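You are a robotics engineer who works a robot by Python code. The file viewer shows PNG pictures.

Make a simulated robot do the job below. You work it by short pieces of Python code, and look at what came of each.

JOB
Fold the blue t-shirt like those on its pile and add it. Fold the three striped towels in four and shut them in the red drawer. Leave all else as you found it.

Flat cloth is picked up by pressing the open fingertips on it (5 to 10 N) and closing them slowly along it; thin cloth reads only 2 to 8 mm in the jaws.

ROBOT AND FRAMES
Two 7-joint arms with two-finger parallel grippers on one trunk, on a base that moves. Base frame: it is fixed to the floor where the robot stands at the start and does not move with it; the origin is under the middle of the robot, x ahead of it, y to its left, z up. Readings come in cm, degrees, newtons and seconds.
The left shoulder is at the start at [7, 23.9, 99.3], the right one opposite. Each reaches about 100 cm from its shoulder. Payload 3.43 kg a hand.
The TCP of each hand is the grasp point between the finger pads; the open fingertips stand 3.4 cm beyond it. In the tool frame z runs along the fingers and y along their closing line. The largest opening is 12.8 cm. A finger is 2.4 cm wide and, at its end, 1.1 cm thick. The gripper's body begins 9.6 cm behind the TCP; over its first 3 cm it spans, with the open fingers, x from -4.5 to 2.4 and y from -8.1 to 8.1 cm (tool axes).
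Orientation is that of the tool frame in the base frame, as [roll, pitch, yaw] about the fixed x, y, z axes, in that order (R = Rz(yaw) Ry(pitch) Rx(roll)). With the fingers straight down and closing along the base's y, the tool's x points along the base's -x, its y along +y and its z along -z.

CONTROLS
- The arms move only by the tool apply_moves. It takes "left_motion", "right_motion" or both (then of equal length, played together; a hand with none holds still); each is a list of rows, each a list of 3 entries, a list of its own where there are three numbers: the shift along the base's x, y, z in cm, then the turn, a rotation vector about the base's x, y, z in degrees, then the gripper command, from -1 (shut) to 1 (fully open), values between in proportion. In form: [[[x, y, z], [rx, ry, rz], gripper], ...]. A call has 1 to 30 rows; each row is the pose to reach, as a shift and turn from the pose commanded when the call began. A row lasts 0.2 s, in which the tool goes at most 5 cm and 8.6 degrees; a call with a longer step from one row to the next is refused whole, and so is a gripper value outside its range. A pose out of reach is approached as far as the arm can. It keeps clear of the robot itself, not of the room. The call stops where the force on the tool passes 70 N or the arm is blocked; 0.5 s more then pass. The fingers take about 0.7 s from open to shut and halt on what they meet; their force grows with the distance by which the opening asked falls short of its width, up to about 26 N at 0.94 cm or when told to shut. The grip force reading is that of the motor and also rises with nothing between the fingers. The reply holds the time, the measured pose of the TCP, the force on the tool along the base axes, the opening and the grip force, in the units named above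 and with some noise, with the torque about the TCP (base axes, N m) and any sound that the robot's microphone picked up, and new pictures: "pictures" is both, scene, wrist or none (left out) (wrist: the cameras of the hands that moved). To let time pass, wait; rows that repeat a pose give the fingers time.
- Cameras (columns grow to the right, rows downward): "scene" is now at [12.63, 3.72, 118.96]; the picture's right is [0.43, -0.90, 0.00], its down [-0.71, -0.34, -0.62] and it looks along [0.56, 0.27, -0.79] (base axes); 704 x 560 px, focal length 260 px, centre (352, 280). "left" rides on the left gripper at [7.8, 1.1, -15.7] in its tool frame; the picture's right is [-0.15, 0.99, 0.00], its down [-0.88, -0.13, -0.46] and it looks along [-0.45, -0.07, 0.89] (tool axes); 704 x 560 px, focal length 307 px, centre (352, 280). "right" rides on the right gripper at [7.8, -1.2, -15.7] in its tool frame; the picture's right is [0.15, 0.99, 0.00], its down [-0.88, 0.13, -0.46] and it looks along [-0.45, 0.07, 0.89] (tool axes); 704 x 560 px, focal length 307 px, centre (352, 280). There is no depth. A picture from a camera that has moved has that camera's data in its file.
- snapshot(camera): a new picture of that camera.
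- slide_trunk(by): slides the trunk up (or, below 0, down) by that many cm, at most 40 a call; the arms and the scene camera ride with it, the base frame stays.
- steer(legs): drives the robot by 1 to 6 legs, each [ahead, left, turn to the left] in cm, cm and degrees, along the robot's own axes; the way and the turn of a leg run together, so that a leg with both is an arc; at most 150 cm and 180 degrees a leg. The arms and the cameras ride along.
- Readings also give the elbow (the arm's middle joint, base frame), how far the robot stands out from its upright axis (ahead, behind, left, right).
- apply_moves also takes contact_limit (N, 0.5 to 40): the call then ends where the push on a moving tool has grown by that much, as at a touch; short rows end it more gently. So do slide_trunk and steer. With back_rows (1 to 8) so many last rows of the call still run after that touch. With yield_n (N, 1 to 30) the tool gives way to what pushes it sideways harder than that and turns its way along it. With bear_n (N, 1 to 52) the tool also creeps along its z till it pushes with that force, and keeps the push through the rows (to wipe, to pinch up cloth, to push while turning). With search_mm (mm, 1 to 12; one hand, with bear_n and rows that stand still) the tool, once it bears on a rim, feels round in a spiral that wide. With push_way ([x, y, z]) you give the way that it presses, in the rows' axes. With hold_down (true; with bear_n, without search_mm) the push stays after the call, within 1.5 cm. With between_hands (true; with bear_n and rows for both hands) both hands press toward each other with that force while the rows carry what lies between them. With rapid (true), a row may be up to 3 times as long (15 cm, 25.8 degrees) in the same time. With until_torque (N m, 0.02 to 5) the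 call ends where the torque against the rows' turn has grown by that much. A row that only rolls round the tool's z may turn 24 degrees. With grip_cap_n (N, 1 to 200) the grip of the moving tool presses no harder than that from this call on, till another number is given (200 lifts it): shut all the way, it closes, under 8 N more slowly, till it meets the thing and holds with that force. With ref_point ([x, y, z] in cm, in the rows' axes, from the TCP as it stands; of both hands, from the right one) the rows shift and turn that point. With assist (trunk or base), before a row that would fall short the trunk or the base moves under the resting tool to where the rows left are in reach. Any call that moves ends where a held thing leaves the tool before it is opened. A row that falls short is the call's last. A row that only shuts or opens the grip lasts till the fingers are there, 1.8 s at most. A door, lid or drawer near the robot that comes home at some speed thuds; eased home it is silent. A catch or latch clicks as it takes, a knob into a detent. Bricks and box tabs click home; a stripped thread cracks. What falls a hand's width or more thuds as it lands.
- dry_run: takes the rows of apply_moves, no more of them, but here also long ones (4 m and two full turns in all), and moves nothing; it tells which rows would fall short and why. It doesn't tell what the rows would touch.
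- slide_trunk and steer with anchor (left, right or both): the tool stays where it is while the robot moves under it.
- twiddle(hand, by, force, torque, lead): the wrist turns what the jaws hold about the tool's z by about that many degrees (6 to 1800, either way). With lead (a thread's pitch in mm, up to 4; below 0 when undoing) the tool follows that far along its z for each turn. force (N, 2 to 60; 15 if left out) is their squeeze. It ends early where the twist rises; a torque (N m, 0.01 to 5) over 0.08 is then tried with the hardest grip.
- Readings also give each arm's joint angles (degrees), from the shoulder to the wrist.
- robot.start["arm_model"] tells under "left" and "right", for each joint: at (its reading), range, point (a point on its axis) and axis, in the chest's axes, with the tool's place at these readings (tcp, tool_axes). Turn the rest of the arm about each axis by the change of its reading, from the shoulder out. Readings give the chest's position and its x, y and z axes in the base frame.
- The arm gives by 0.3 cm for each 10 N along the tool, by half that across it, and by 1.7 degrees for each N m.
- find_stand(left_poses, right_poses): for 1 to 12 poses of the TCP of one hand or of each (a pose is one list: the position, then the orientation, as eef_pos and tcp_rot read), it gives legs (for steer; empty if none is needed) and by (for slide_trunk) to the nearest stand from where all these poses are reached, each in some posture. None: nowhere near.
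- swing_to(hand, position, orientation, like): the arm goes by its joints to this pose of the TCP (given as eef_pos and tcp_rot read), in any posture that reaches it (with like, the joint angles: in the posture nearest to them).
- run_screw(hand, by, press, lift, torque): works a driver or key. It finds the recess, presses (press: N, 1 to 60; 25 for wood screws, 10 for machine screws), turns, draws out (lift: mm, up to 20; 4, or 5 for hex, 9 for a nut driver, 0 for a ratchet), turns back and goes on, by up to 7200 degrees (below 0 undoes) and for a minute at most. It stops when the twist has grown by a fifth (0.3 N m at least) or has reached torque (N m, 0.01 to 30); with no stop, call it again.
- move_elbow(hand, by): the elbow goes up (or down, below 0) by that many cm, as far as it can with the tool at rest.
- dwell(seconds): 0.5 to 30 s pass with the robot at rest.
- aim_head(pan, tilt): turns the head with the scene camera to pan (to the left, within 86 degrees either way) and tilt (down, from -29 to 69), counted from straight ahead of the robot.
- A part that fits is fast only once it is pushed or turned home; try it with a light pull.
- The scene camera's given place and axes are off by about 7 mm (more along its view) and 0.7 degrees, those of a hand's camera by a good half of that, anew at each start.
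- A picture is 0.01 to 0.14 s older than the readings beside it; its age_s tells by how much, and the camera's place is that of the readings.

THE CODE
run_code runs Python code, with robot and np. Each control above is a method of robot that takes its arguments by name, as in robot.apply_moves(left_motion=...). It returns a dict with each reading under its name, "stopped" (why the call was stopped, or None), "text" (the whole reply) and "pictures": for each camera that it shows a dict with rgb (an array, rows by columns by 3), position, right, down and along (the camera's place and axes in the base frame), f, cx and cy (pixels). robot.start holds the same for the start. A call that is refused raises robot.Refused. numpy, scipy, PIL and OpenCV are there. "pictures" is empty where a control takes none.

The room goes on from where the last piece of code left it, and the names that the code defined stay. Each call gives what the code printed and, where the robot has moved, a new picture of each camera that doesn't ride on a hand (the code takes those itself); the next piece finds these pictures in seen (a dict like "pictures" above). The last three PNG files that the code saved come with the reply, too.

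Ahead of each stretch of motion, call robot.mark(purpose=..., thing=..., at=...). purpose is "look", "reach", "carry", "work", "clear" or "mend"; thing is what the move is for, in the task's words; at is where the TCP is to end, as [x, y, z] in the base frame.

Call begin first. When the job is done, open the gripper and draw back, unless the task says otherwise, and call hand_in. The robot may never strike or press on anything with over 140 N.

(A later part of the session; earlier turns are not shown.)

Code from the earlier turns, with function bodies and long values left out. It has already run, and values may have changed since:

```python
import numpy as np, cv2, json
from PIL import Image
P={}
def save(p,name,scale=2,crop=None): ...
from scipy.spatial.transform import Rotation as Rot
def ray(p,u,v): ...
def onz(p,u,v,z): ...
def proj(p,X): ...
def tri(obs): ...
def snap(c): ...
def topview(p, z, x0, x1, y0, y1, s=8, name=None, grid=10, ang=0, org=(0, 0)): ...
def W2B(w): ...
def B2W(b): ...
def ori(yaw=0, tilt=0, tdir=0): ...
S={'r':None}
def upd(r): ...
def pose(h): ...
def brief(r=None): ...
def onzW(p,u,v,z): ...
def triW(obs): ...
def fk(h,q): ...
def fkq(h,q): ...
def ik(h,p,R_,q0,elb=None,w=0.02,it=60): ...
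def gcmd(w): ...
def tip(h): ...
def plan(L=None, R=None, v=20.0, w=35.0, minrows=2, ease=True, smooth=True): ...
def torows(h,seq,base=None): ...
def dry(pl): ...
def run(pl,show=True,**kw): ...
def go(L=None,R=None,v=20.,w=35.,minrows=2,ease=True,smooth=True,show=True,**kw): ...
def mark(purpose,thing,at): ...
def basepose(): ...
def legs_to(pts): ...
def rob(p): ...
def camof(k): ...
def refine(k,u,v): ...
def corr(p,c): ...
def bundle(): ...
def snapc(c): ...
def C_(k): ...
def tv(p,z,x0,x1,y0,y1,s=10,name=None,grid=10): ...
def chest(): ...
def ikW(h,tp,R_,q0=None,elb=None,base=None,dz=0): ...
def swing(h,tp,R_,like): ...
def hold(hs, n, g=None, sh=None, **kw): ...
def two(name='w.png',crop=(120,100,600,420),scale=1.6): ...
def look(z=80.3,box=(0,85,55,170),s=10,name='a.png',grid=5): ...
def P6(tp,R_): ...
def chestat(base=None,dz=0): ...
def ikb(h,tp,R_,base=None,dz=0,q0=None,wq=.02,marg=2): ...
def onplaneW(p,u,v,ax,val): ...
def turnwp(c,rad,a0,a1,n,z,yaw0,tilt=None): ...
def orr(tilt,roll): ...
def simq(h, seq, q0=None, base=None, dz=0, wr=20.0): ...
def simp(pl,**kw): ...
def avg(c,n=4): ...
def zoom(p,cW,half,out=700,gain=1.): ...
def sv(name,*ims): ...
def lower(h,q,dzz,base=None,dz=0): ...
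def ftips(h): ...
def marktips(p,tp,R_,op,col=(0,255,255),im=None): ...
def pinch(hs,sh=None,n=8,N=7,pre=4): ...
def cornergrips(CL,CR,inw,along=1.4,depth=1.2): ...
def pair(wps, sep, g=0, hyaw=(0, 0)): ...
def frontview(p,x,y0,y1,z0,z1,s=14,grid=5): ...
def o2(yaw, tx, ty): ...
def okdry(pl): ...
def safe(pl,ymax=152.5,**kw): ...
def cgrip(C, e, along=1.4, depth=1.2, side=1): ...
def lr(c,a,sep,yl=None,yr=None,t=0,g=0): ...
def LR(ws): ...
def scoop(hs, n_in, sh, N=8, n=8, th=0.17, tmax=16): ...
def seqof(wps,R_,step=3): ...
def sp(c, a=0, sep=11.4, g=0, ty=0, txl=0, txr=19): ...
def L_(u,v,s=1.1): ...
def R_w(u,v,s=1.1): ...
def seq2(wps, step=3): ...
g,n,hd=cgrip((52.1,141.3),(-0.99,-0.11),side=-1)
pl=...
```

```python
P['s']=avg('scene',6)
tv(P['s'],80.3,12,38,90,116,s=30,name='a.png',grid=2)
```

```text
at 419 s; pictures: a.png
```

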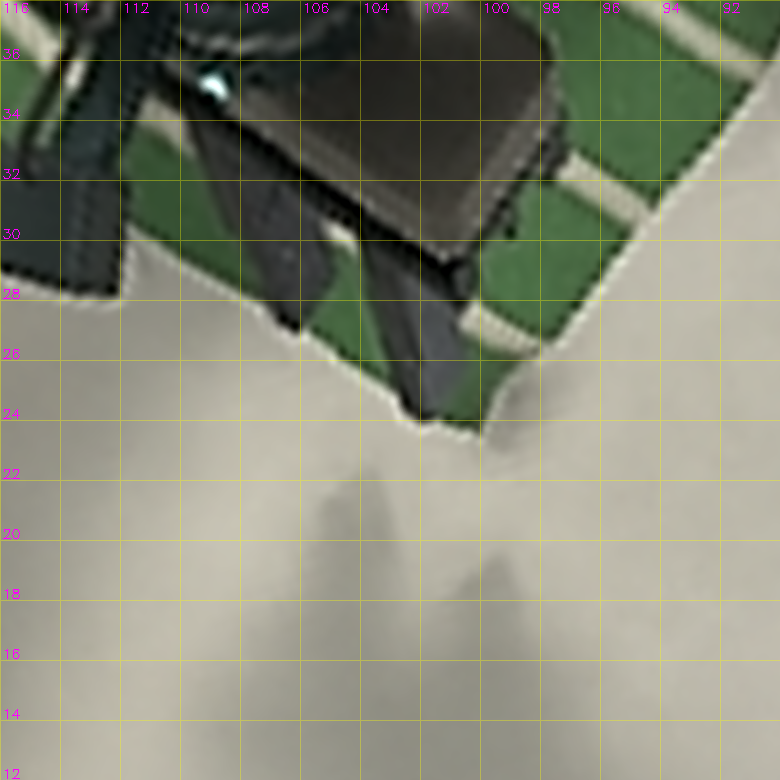

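```python
g,n,hd=cgrip((23.5,99.9),(0.81,-0.59),along=1.5,side=1);g[2]=80.9;print(g,hd)
pl=plan(R=[(g,ori(hd-90,2,hd),3.6)],v=12)
safe(pl,show=False)
r=pinch(['right'],sh={'right':n*1.3},N=7)
brief()
two('w.png')
print(np.linalg.norm(tip('left')-tip('right')))
```

```text
[25.41897438 99.98681787 80.9       ] 53.930590100419
touch {'right': [25.5, 100.02, 80.15]} {'right': [-0.1, -1.4, 6.8]}
t 424.2 stopped: None
  left pos [49.4 87.7 86.4] z [-0.12 -0.52 -0.85] y [ 0.18  0.83 -0.53] F [-2.4  1.8 -1.3] open 0.27 gf 26.3 elb [ 25. 119. 114.] q [66, 11, -79, 52, 98, -67, 19]
  right pos [ 26.1 101.   83.6] z [ 0.02  0.03 -1.  ] y [0.59 0.81 0.03] F [-0.4 -1.8  4.7] open 0.51 gf 1.9 elb [ 24.  67. 112.] q [66, 3, -97, 94, 63, -82, 130]
  base [-22.   89.5] -0.1 out [80.0, 30.0, 38.0, 31.0] chest z 130.57
  >> right joints allow a turn about the tool's z of: [80.0, -310.0]
27.49114708575526
at 424 s; pictures: scene, w.png
```

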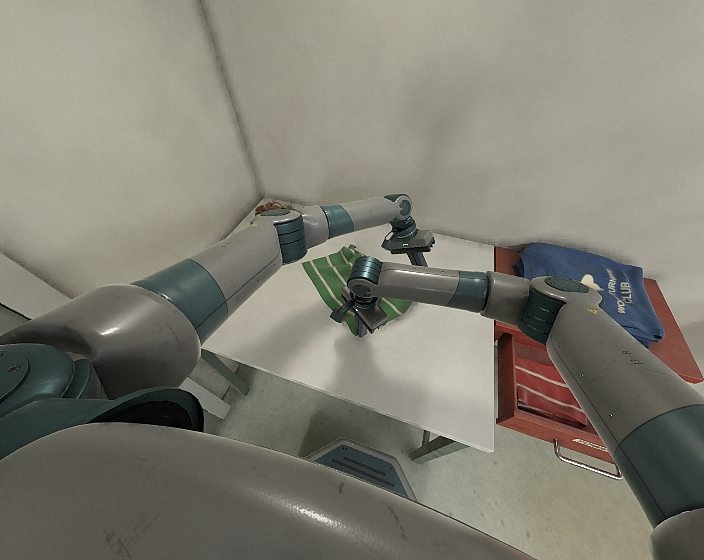

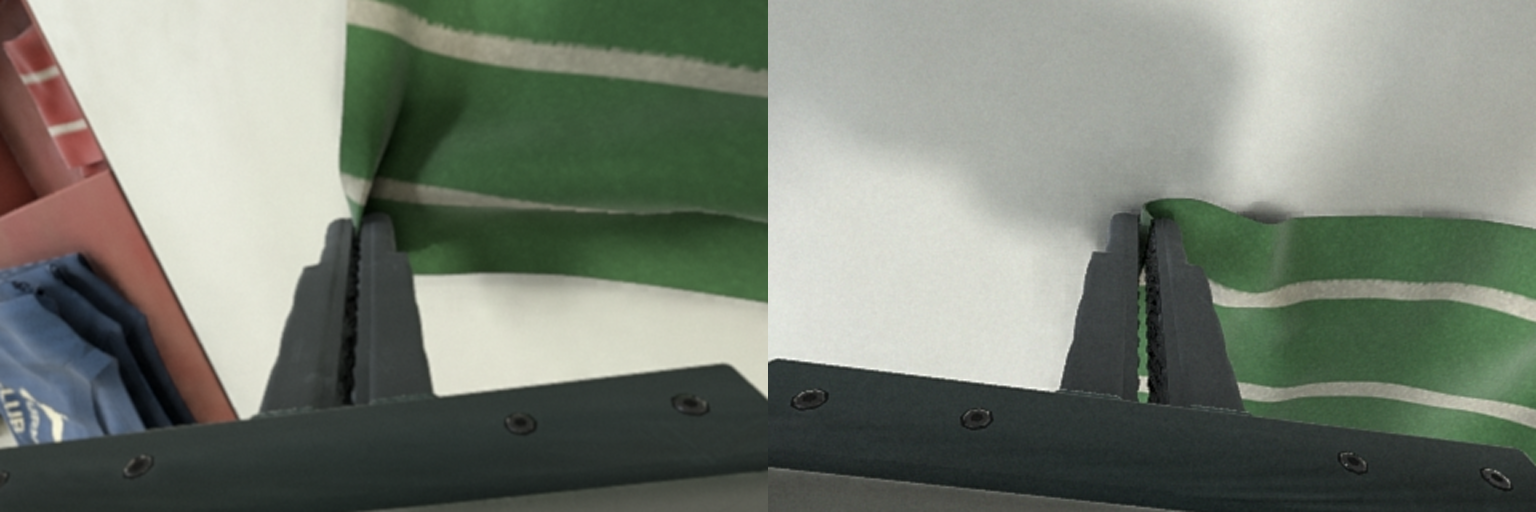

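```python
mark('work','green striped towel',(44,113,119))
sep=27.9
def e2(c,a,yl,yr,tl=0,sep=27.9):
    d=np.array([np.cos(np.radians(a)),np.sin(np.radians(a)),0])*sep/2;c=np.array(c,float)
    return (c+d,ori(yl,tl,yl-90),0),(c-d,ori(yr),0)
ws=[e2((37.5,93,88),-22,-8,-25,22,27.5),e2((37,94,101),12,15,10,8,27.7),e2((40,97,114),58,58,58),e2((44,99.5,119),90,90,90)]
pl=plan(**LR(ws),v=20,w=38)
simp(pl);print(len(pl['left']))
safe(pl)
P['s']=avg('scene',3)
Image.fromarray(frontview(P['s'],44,75,125,76,124)).save('f.png')
two('w.png',crop=(0,0,704,560),scale=1.1)
```

```text
SIM left end q [ 102.   37.  -86.   87.   99. -102.  141.] elb [ 21. 137. 139.] elb ymax 137.0 zmin 114.0 err 0.0 margin [68. 34. 60. 50. 65. 13. 31.]
SIM right end q [  98.   15.  -78.   78.   95. -105.  -25.] elb [ 27.  58. 137.] elb ymax 67.0 zmin 113.0 err 0.0 margin [72. 26. 50. 25. 66. 10. 43.]
20
t 429.1 stopped: None
  left pos [ 44.  113.5 122.3] z [ 0.    0.01 -1.  ] y [-1.  0.  0.] F [-0.6 -1.2 -0.2] open 0.24 gf 26.0 elb [ 20. 137. 140.] q [104, 38, -88, 88, 100, -101, 141]
  right pos [ 44.   85.6 122.2] z [ 0.   -0.01 -1.  ] y [-1.  0. -0.] F [-0.4 -0.3 -0.7] open 0.18 gf 26.6 elb [ 27.  57. 138.] q [100, 16, -81, 80, 97, -103, -24]
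  base [-22.   89.5] -0.1 out [72.0, 30.0, 55.0, 40.0] chest z 130.57
  >> left joints allow a turn about the tool's z of: [310.0, -30.0]
  >> right joints allow a turn about the tool's z of: [200.0, -140.0]
at 431 s; pictures: scene, f.png, w.png
```

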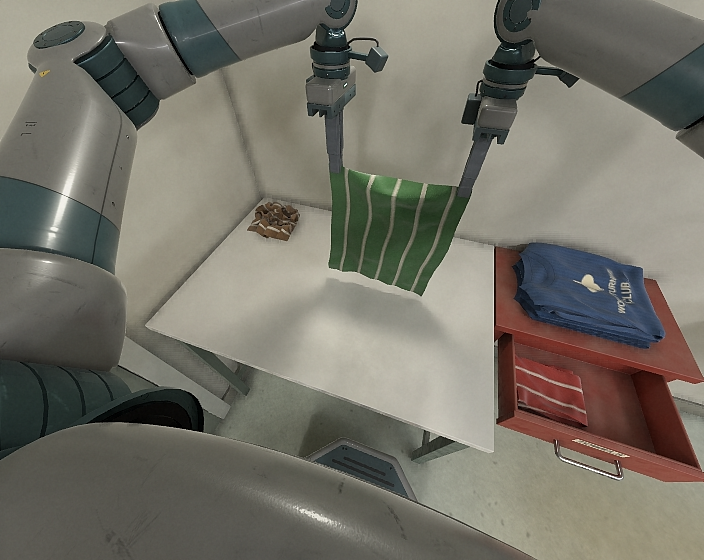

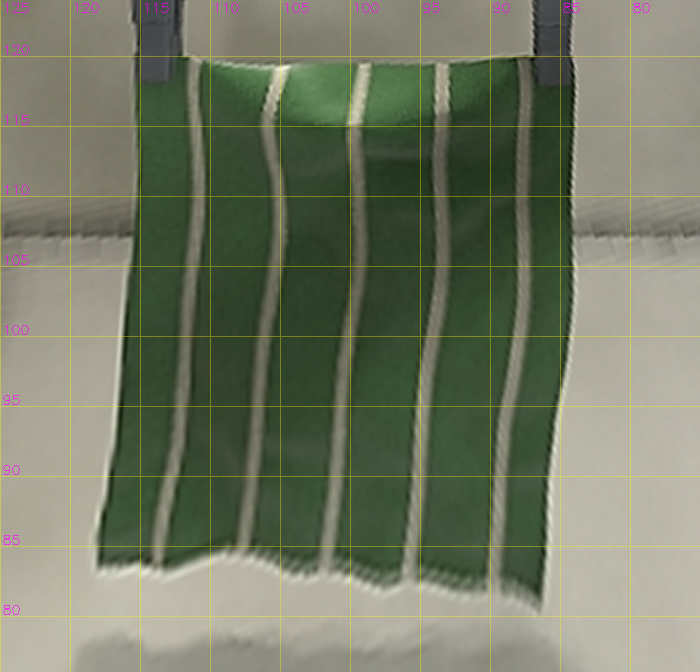

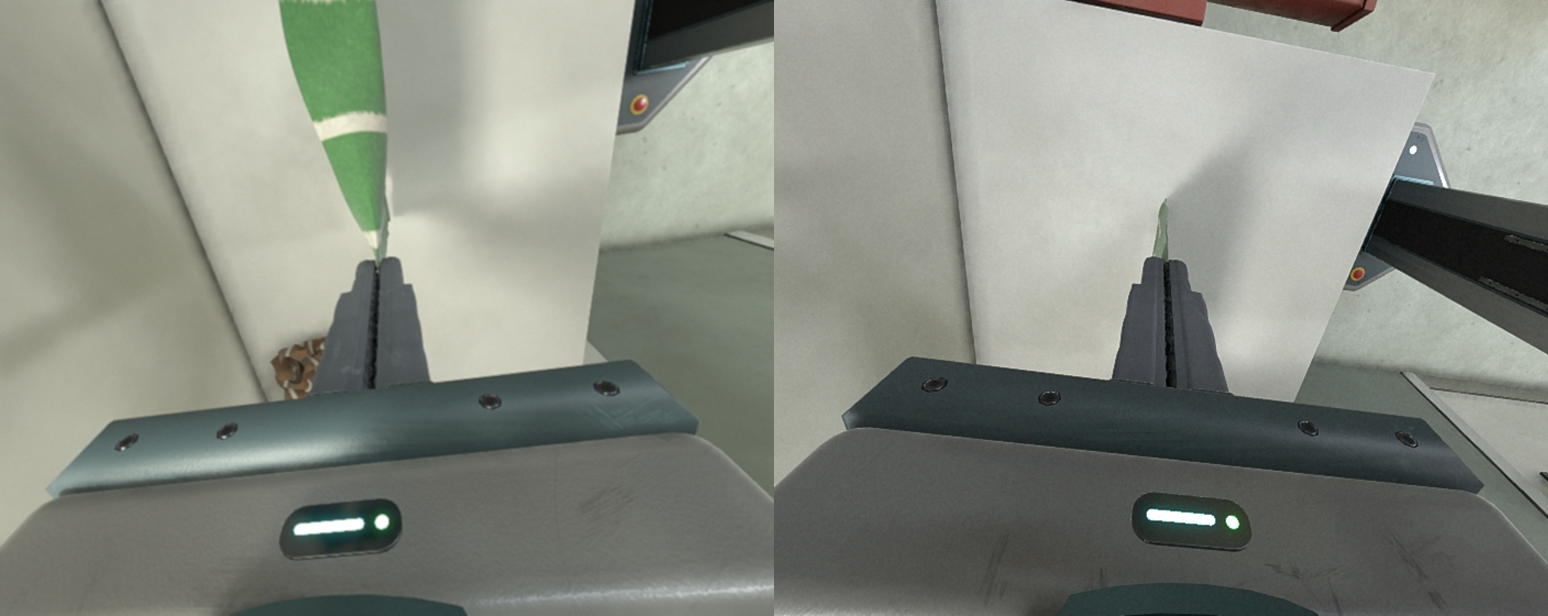

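```python
def lrz(c,a,sep,dzl=0,g=0):
    l,r=lr(c,a,sep,g=g);return (l[0]+[0,0,dzl],l[1],l[2]),r
mark('work','green striped towel',(22.5,113.7,96.5))
ws=[lrz((43.7,99.5,116),90,28.3,-1),lrz((38.3,99.5,110.5),90,28.4,-1),lrz((30.3,99.7,103.8),90,28.4,-1),lrz((22.3,99.9,97.4),90,28.4,-.8)]
pl=plan(**LR(ws),v=14)
simp(pl)
safe(pl,show=False)
P['s']=avg('scene',3);P['l']=avg('left',3);P['r']=avg('right',3)
tv(P['l'],80.3,20,50,92,122,s=24,name='l.png',grid=2)
tv(P['r'],80.3,20,50,76,106,s=24,name='r.png',grid=2)
print(tip('left'),tip('right'))
```

```text
SIM left end q [ 85.  54. -98. 133.  80. -84. 170.] elb [ 13. 146. 128.] elb ymax 146.0 zmin 128.0 err 0.0 margin [67. 61. 49. 11. 64. 15.  2.]
SIM right end q [ 81.  23. -91. 124.  81. -91.  12.] elb [ 26.  52. 124.] elb ymax 57.0 zmin 124.0 err 0.0 margin [ 71.  38.  56.  20.  68.  12. 147.]
[ 22.28613358 114.10992942  96.62006732] [22.27919329 85.71437673 97.39000518]
at 435 s; pictures: scene, l.png, r.png
```

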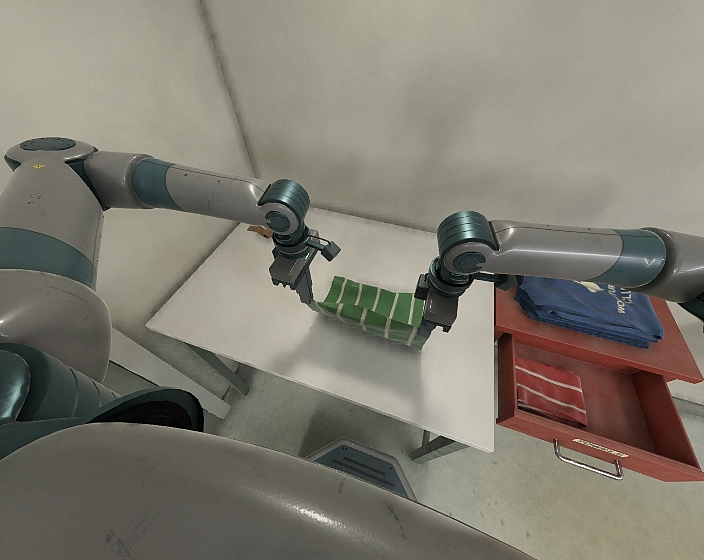

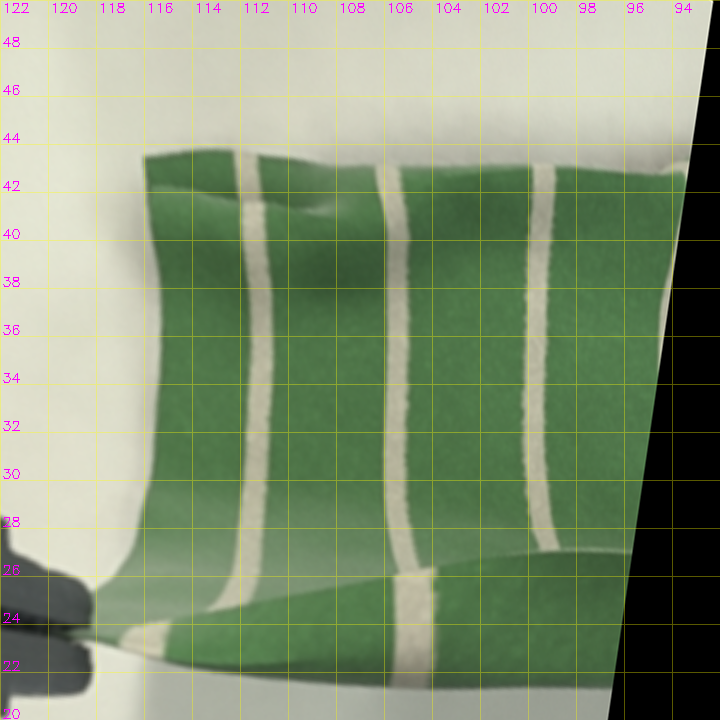

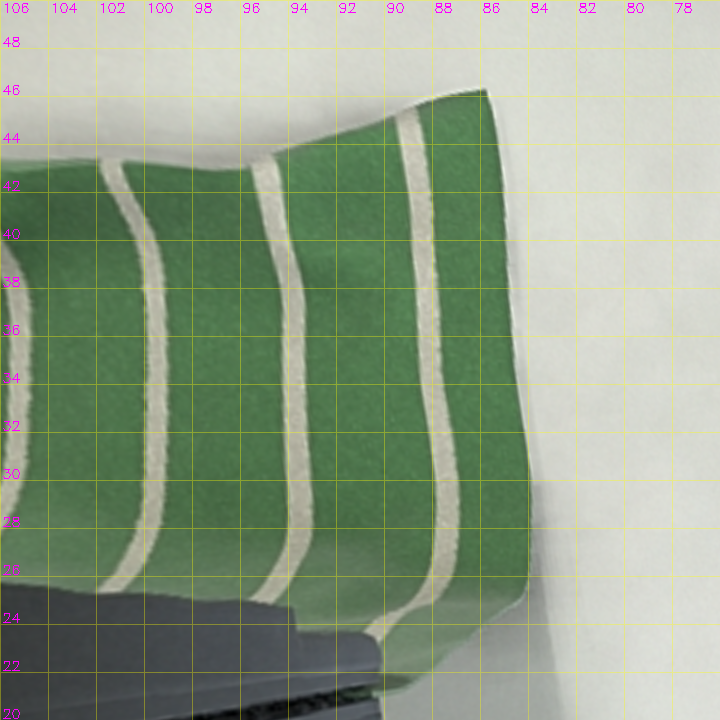

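```python
sv('z.png',zoom(P['s'],(42,101,81),55,700,1.2),zoom(P['l'],(40,108,81),110,700,1.2),zoom(P['r'],(42,94,81),90,700,1.2))
brief()
pl=plan(**LR([lrz((17.5,99.9,96.5),90,28.4,-.8)]),v=10)
simp(pl);print(okdry(pl))
```

```text
t 434.4 stopped: None
  left pos [ 22.3 114.1 100. ] z [-0.   -0.01 -1.  ] y [-1. -0.  0.] F [-0.2  0.5  0.7] open 0.24 gf 26.3 elb [ 13. 146. 128.] q [86, 54, -98, 134, 80, -84, 170]
  right pos [ 22.3  85.7 100.8] z [ 0.  0. -1.] y [-1.  0. -0.] F [ 0.3 -0.6  0.4] open 0.18 gf 26.3 elb [ 26.  52. 125.] q [82, 23, -91, 125, 81, -91, 12]
  base [-22.   89.5] -0.1 out [55.0, 30.0, 64.0, 44.0] chest z 130.6
  >> left joints allow a turn about the tool's z of: [340.0, 0.0]
  >> right joints allow a turn about the tool's z of: [160.0, -180.0]
SIM left end q [  59.   54.  -69.  141.   75. -100.  172.] elb [ 10. 147. 118.] elb ymax 147.0 zmin 118.0 err 0.0 margin [85. 77. 49.  3. 84. 15.  0.]
SIM right end q [ 80.  22. -93. 131.  79. -92.  20.] elb [ 26.  53. 123.] elb ymax 53.0 zmin 123.0 err 0.0 margin [ 89.  45.  54.  13.  83.  23. 152.]
True
at 435 s; pictures: scene
```

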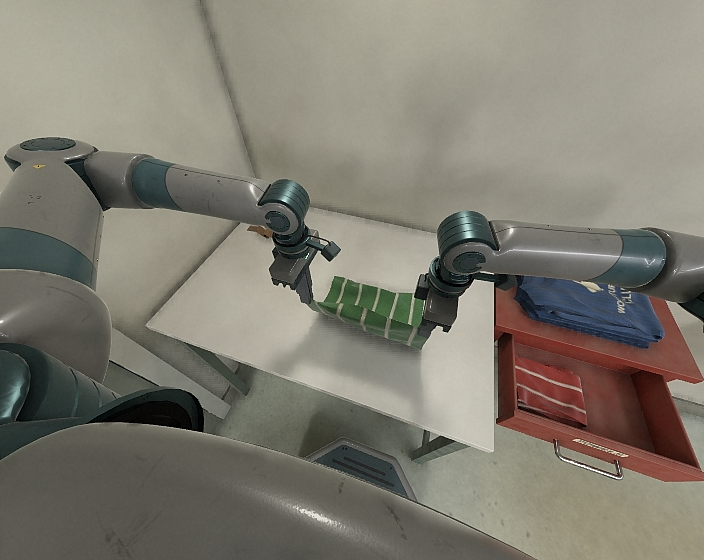

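```python
sv('z2.png',zoom(P['s'],(42,101,81),55,600,1.2),zoom(P['l'],(40,108,81),110,600,1.2),zoom(P['r'],(42,94,81),90,600,1.2))
```

```text
at 435 s; pictures: z2.png
```

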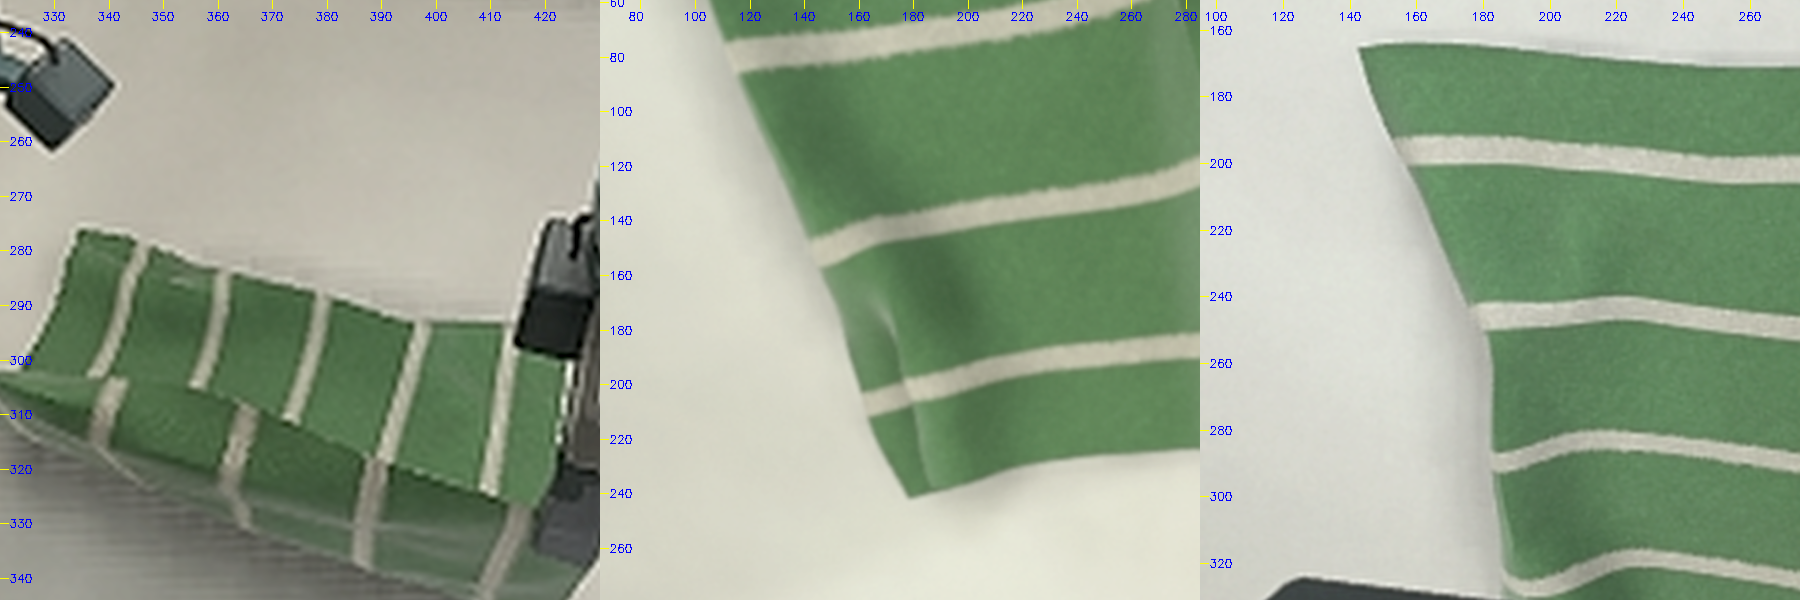

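```python
def lrz(c,a,sep,dzl=0,g=0,t=0):
    l,r=lr(c,a,sep,g=g,t=t);return (l[0]+[0,0,dzl],l[1],l[2]),r
pl=plan(**LR([lrz((14.5,99.9,96.5),90,28.4,-.8,t=-17)]),v=9,w=20)
simp(pl)
safe(pl,show=False)
P['s']=avg('scene',3);P['l']=avg('left',3);P['r']=avg('right',3)
tv(P['l'],80.3,16,46,92,122,s=24,name='l.png',grid=2)
tv(P['r'],80.3,16,46,76,106,s=24,name='r.png',grid=2)
print(tip('left'),tip('right'))
```

```text
SIM left end q [ 83.  54. -99. 132.  94. -85. 168.] elb [ 13. 146. 127.] elb ymax 146.0 zmin 127.0 err 0.0 margin [85. 77. 48. 11. 70. 30.  3.]
SIM right end q [ 77.  23. -90. 123.  94. -90.  11.] elb [ 25.  52. 121.] elb ymax 52.0 zmin 121.0 err 0.0 margin [ 89.  46.  56.  20.  70.  24. 160.]
[ 14.45487006 114.05297627  95.71170325] [14.52304557 85.70237641 96.55856878]
at 437 s; pictures: scene, l.png, r.png
```

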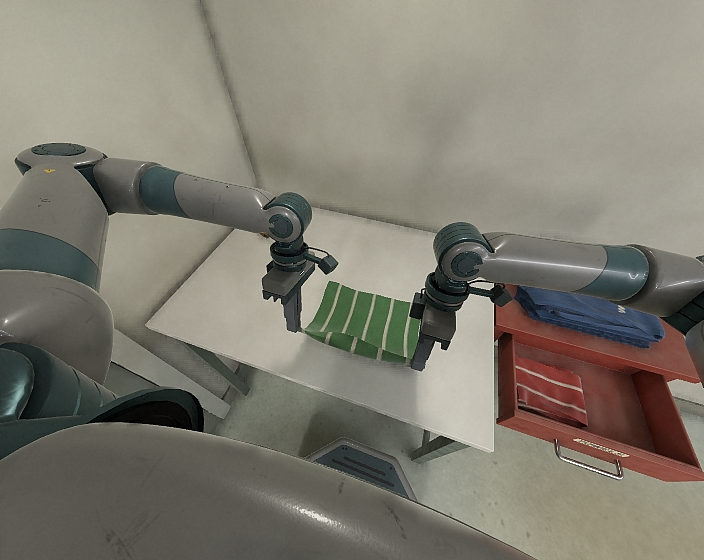

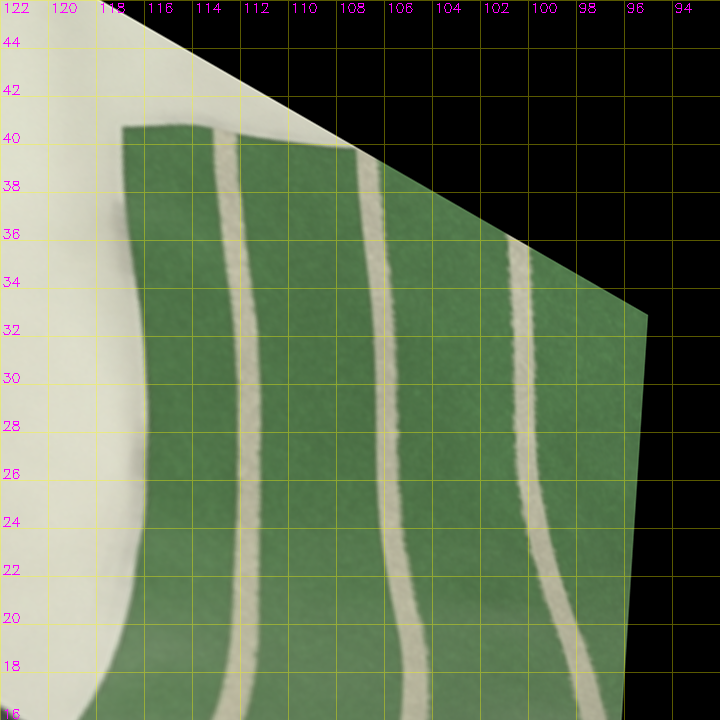

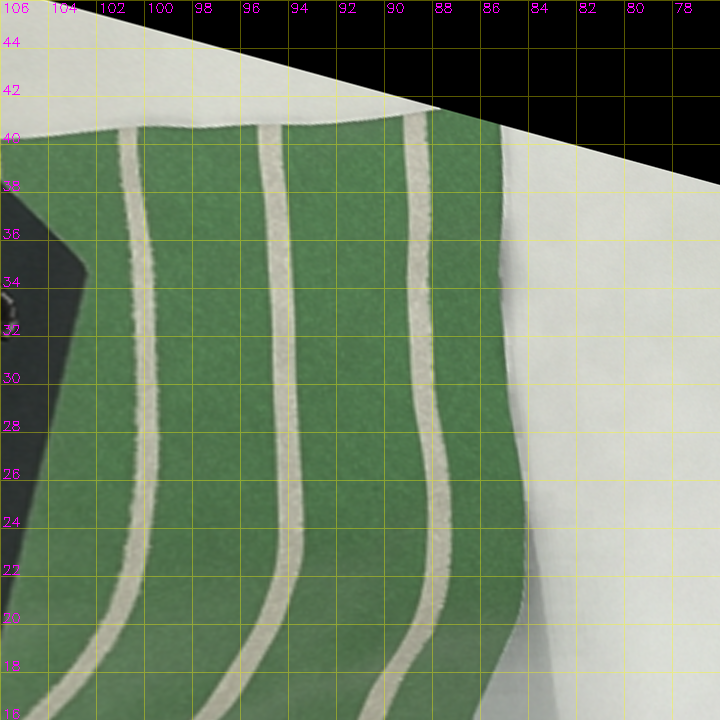

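```python
mark('work','green striped towel',(37.7,115.2,81.9))
ws=[lrz((22,100.1,96),90.3,28.4,-.5,t=-16),lrz((31,100.5,91.8),91,28.4,-.3,t=-15),lrz((38.4,101,86.3),91.5,28.4,t=-14),lrz((38.1,101,81.9),91.5,28.4,t=-14)]
pl=plan(**LR(ws),v=13)
simp(pl)
safe(pl,show=False)
mark('clear','green striped towel',(38.5,115.2,88))
ws=[lrz((38.5,101,82.1),91.5,28.4,t=-14,g=3.6),lrz((39.5,101,88),91.5,28.4,t=-8,g=3.6)]
pl=plan(**LR(ws),v=10,smooth=False)
safe(pl)
P['s']=avg('scene',4)
tv(P['s'],80.6,15,50,78,122,s=20,name='a.png',grid=5)
two('w.png',crop=(0,0,704,560),scale=1.1)
```

```text
SIM left end q [  75.   36. -100.   81.   91.  -79.  136.] elb [ 21. 136. 120.] elb ymax 146.0 zmin 120.0 err 0.0 margin [85. 59. 47. 13. 68. 29.  5.]
SIM right end q [ 71.  11. -93.  69.  87. -85. -34.] elb [ 26.  60. 116.] elb ymax 60.0 zmin 116.0 err 0.0 margin [ 92.  34.  54.  22.  69.  24. 138.]
t 442.4 stopped: None
  left pos [ 39.7 115.2  91.3] z [-0.14 -0.   -0.99] y [-0.99 -0.03  0.14] F [-0.7 -0.2  0.2] open 3.54 gf 0.0 elb [ 20. 139. 124.] q [80, 40, -98, 90, 88, -81, 142]
  right pos [40.4 86.9 91.3] z [-0.14 -0.   -0.99] y [-0.99 -0.02  0.14] F [-0.1  0.2  0.6] open 3.6 gf 0.1 elb [ 26.  58. 120.] q [76, 15, -92, 79, 85, -86, -27]
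  base [-22.   89.5] -0.1 out [71.0, 30.0, 57.0, 39.0] chest z 130.58
  >> left joints allow a turn about the tool's z of: [310.0, -30.0]
  >> right joints allow a turn about the tool's z of: [200.0, -140.0]
at 442 s; pictures: scene, a.png, w.png
```

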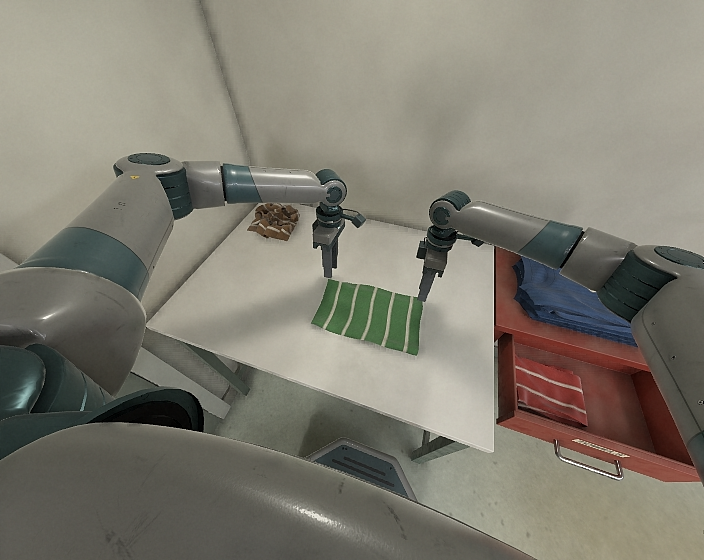

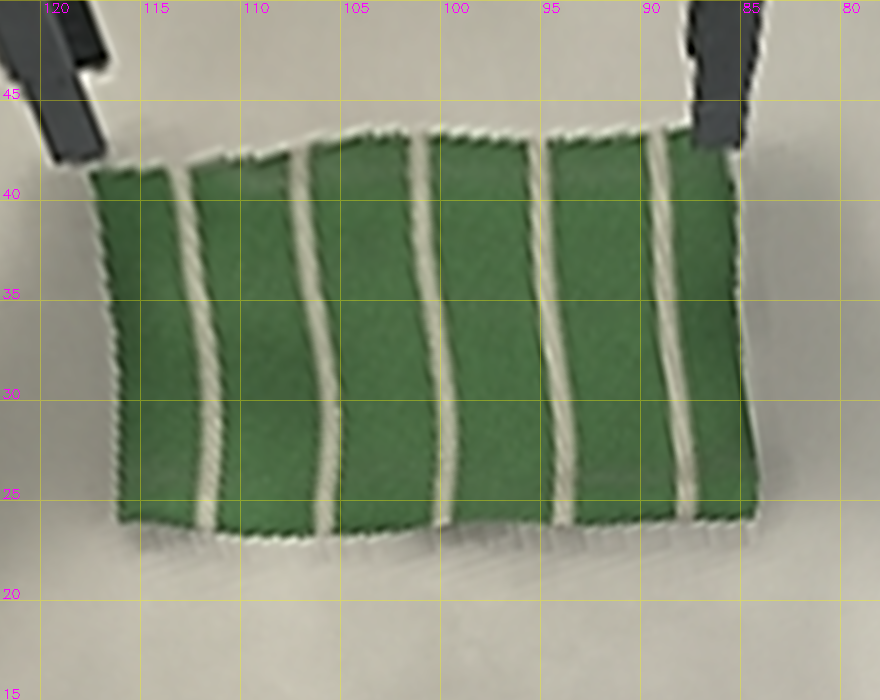

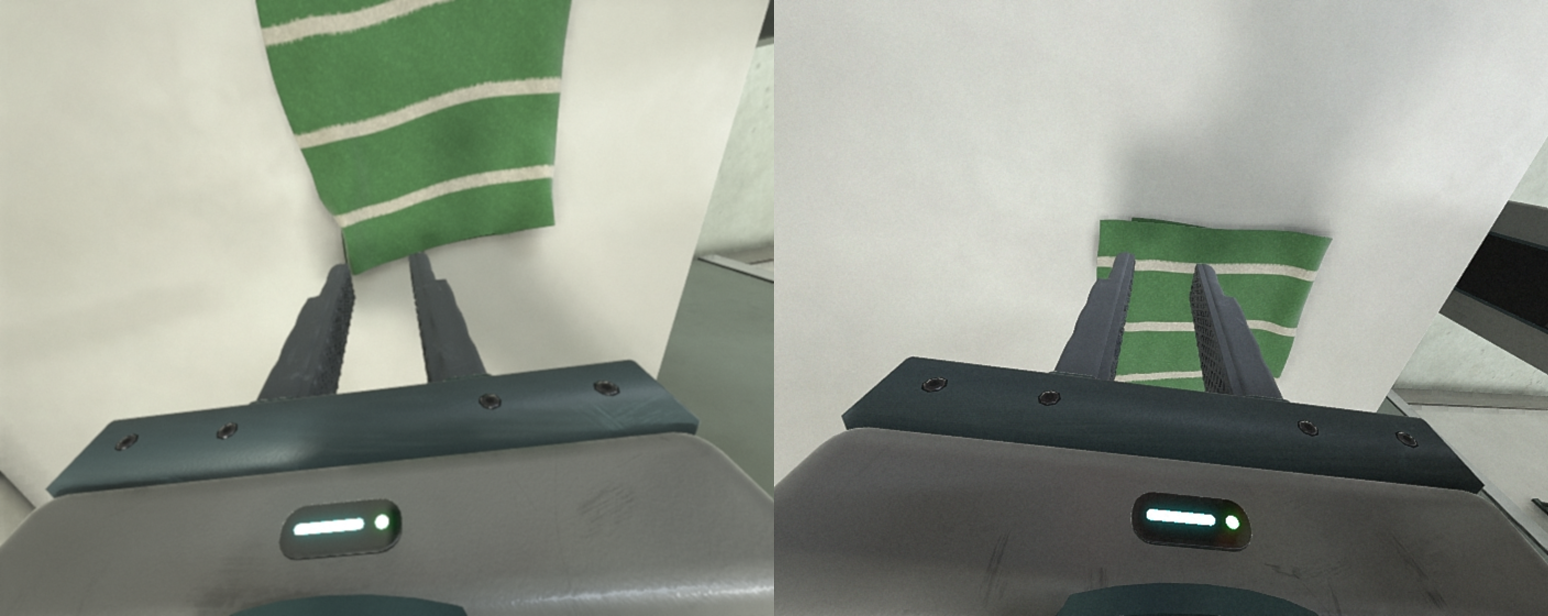

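```python
P['r']=avg('right',4)
tv(P['r'],80.5,20,48,78,98,s=30,name='r.png',grid=2)
```

```text
at 442 s; pictures: r.png
```

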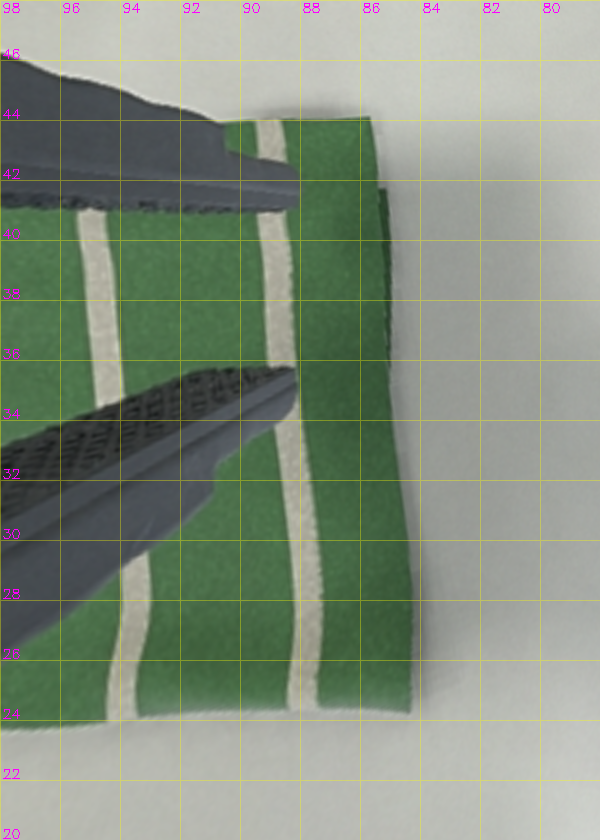

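```python
mark('reach','green striped towel end',(40.4,86.3,80.4))
Z=Rot.from_euler('z',3,degrees=True)
pl=plan(L=[((41,102,90),o2(45,-2,2),3.8),((40.4,86.9,84.5),Z*o2(0,0,5),3.8),((40.4,86.35,81.1),None,None)],R=[((24,84,90),o2(30,7,3),3.8),((25.0,85.3,85),Z*o2(0,7,5),3.8),((25.3,85.45,81.3),None,None)],v=20,w=50)
simp(pl)
safe(pl,show=False)
two('w0.png')
r=scoop(['left','right'],Z.apply([0,1,0]),1.5)
brief()
P['l']=avg('left',3);P['r']=avg('right',3)
sv('z.png',zoom(P['l'],tip('left')+[-1.5,0,0],130,750,1.2),zoom(P['r'],tip('right'),130,750,1.2))
```

```text
SIM left end q [  76.    4. -104.   71.   79.  -76.   74.] elb [ 27. 113. 119.] elb ymax 138.0 zmin 119.0 err 0.0 margin [88. 27. 43. 54. 76. 34. 33.]
SIM right end q [ 59.  27. -90. 117.  52. -85.  88.] elb [ 19.  49. 110.] elb ymax 57.0 zmin 110.0 err 0.0 margin [94. 39. 55. 18. 80. 25. 82.]
touch {'left': [40.44, 86.34, 80.27], 'right': [25.34, 85.52, 80.41]} {'left': [0.5, 0.5, 6.9], 'right': [-1.3, -2.7, 7.3]}
t 455.6 stopped: None
  left pos [40.4 86.8 83.6] z [-0.02  0.28 -0.96] y [-0.05  0.96  0.28] F [-0.4 -2.1  7.2] open 0.36 gf 26.1 elb [ 26. 108. 119.] q [75, -3, -107, 64, 79, -85, 74]
  right pos [24.9 86.  83.8] z [ 0.1   0.29 -0.95] y [-0.05  0.96  0.29] F [ 1.2 -4.   9. ] open 0.63 gf 7.5 elb [ 16.  46. 108.] q [54, 32, -86, 117, 51, -73, 83]
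  base [-22.   89.5] -0.1 out [67.0, 30.0, 30.0, 50.0] chest z 130.49
  >> left joints allow a turn about the tool's z of: [240.0, -100.0]
  >> right joints allow a turn about the tool's z of: [150.0, -300.0]
at 456 s; pictures: scene, w0.png, z.png
```

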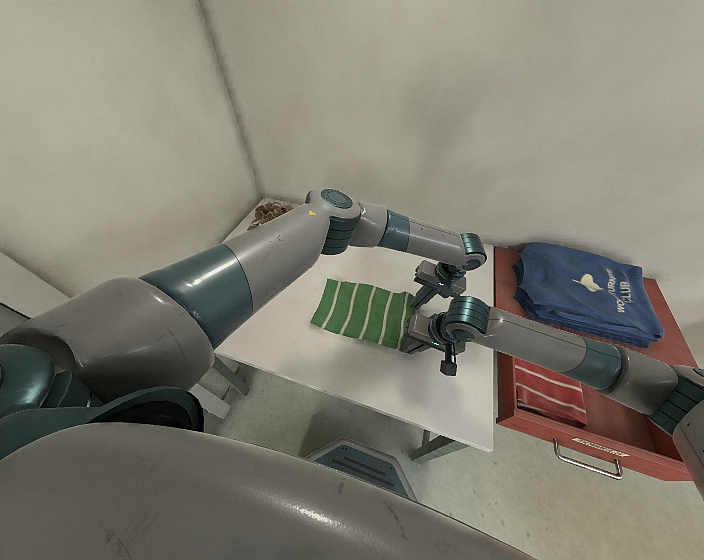

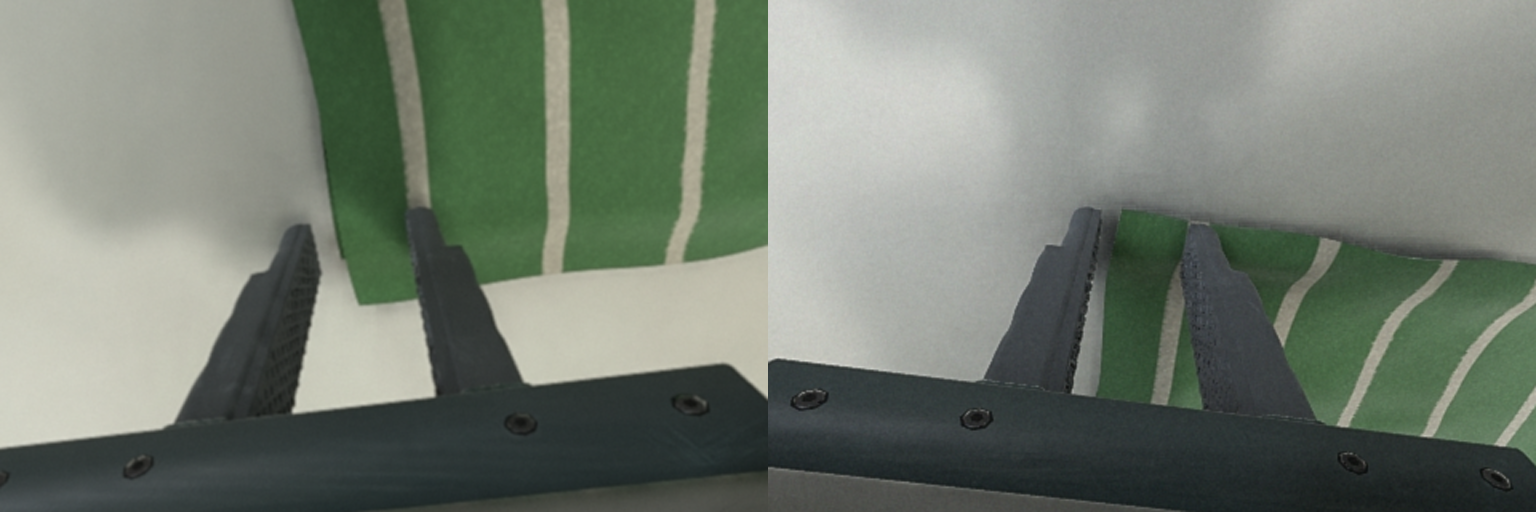

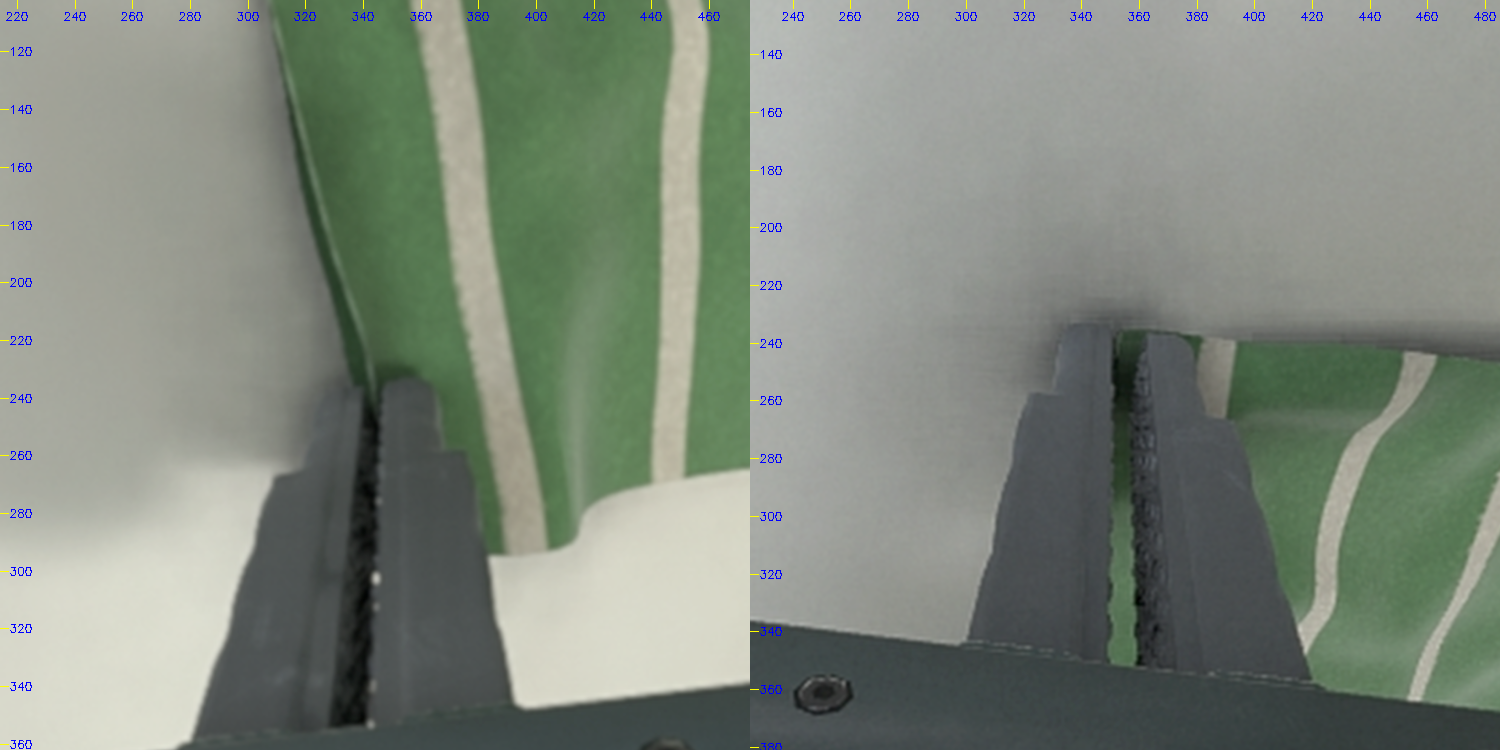

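```python
mark('carry','green striped towel',(39,35,113))
tl,tr=tip('left'),tip('right');print(tl,tr)
pl=plan(L=[(tl+[0,1.2,5],Z*o2(0,0,10),0)],R=[(tr+[0,1.2,5],Z*o2(0,7,10),0)],v=8)
safe(pl)
P['l']=avg('left',3);P['r']=avg('right',3)
sv('z.png',zoom(P['l'],tip('left')+[-1.5,0,0],130,750,1.2),zoom(P['r'],tip('right'),130,750,1.2))
```

```text
[40.31710549 87.76029395 80.38833745] [25.26863236 86.99081439 80.58498575]
t 457.3 stopped: None
  left pos [40.4 88.5 88.4] z [-0.01  0.17 -0.99] y [-0.05  0.98  0.17] F [0.5 0.2 0.2] open 0.18 gf 26.6 elb [ 27. 114. 122.] q [79, 5, -102, 76, 79, -84, 76]
  right pos [24.9 87.6 88.6] z [ 0.11  0.18 -0.98] y [-0.05  0.98  0.17] F [ 0.4 -1.  -0.5] open 0.21 gf 25.8 elb [ 20.  50. 110.] q [59, 26, -86, 120, 54, -85, 89]
  base [-22.   89.5] -0.1 out [67.0, 30.0, 32.0, 46.0] chest z 130.48
  >> left joints allow a turn about the tool's z of: [240.0, -100.0]
  >> right joints allow a turn about the tool's z of: [110.0, -300.0]
at 457 s; pictures: scene, z.png
```

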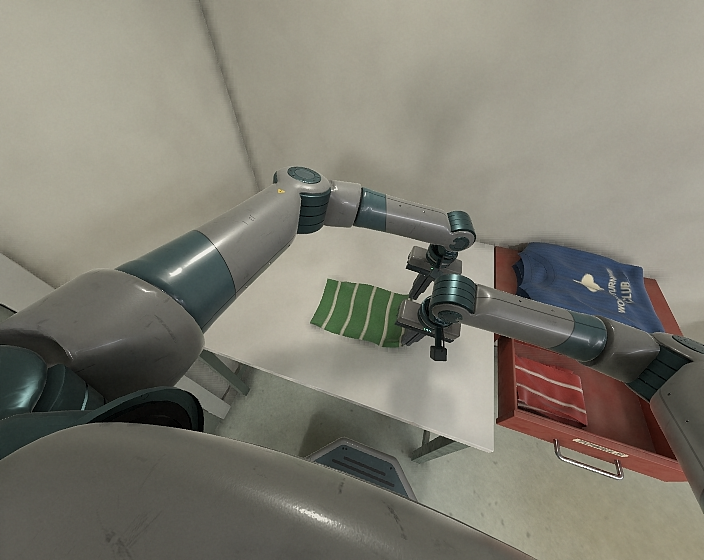

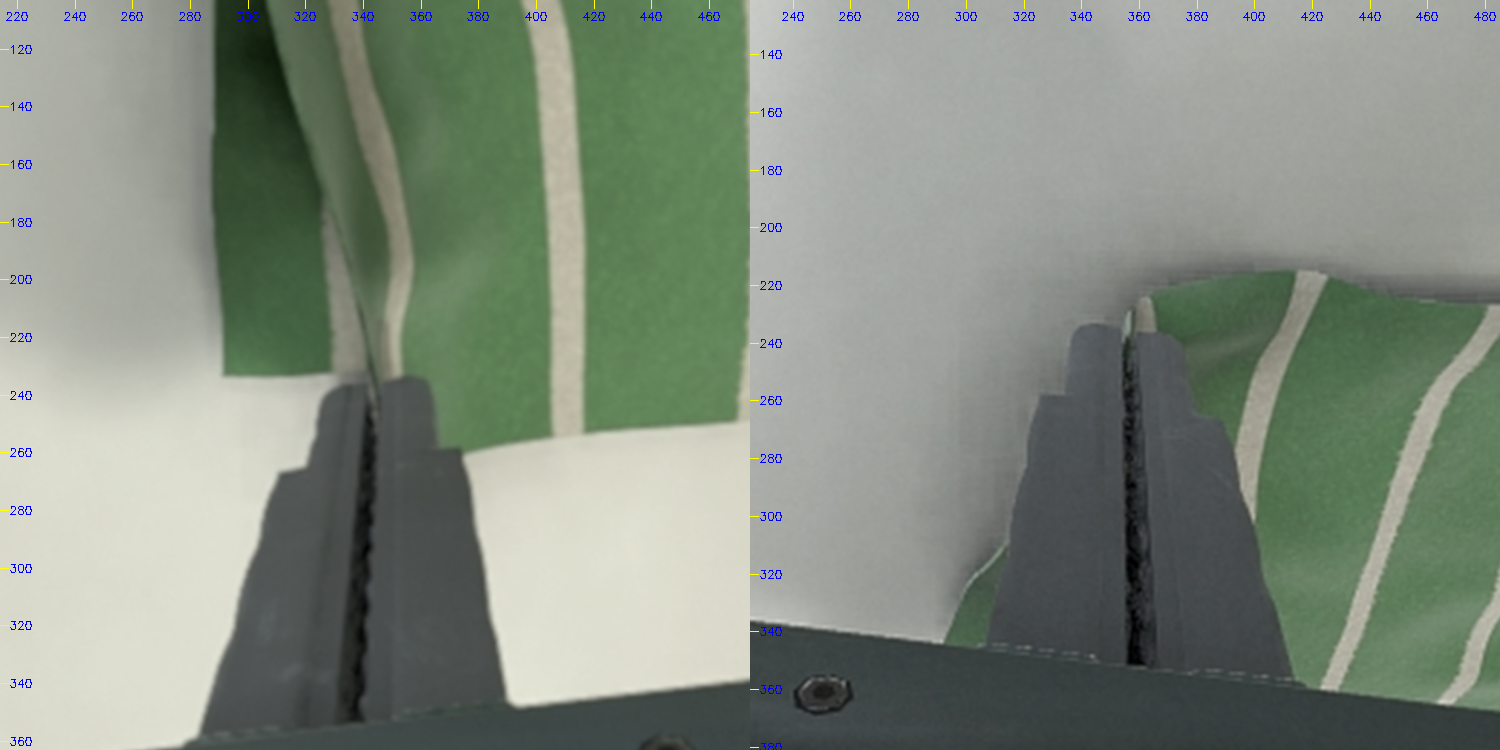

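```python
mark('mend','green striped towel end',(40.2,86.9,80.4))
RLg=Z*o2(0,0,3.6);RRg=Z*o2(0,7,3.6)
pl=plan(L=[((39.9,88.5,85.3),RLg,0),((38.8,88,85),None,0),((38.0,87.0,81.8),None,0),((38.2,86.9,82.2),None,5.0),((40.0,86.9,83.2),None,5.0)],
        R=[((25.0,86.2,82),RRg,0),((24.8,86,82.5),None,5.0),((24.2,86,84),None,5.0),(None,None,None),((24.6,86,83.6),None,None)],v=8,w=20,smooth=False)
safe(pl)
P['l']=avg('left',3);P['r']=avg('right',3);P['s']=avg('scene',3)
tv(P['l'],80.4,26,48,78,98,s=32,name='l.png',grid=2)
tv(P['r'],80.6,16,38,78,98,s=32,name='r.png',grid=2)
tv(P['s'],80.6,15,50,78,122,s=20,name='a.png',grid=5)
```

```text
t 459.9 stopped: None
  left pos [39.9 86.7 86.6] z [-0.    0.06 -1.  ] y [-0.05  1.    0.06] F [-1.  -0.4  0.2] open 4.95 gf 0.0 elb [ 27. 115. 120.] q [76, 6, -101, 76, 78, -78, 76]
  right pos [24.2 85.8 87. ] z [ 0.12  0.07 -0.99] y [-0.05  1.    0.06] F [ 0.3 -1.1 -0.1] open 4.95 gf 0.0 elb [ 20.  50. 110.] q [59, 25, -88, 120, 53, -90, 90]
  base [-22.   89.5] -0.1 out [67.0, 30.0, 33.0, 46.0] chest z 130.58
  >> left joints allow a turn about the tool's z of: [240.0, -100.0]
  >> right joints allow a turn about the tool's z of: [110.0, -300.0]
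at 460 s; pictures: scene, l.png, r.png, a.png
```

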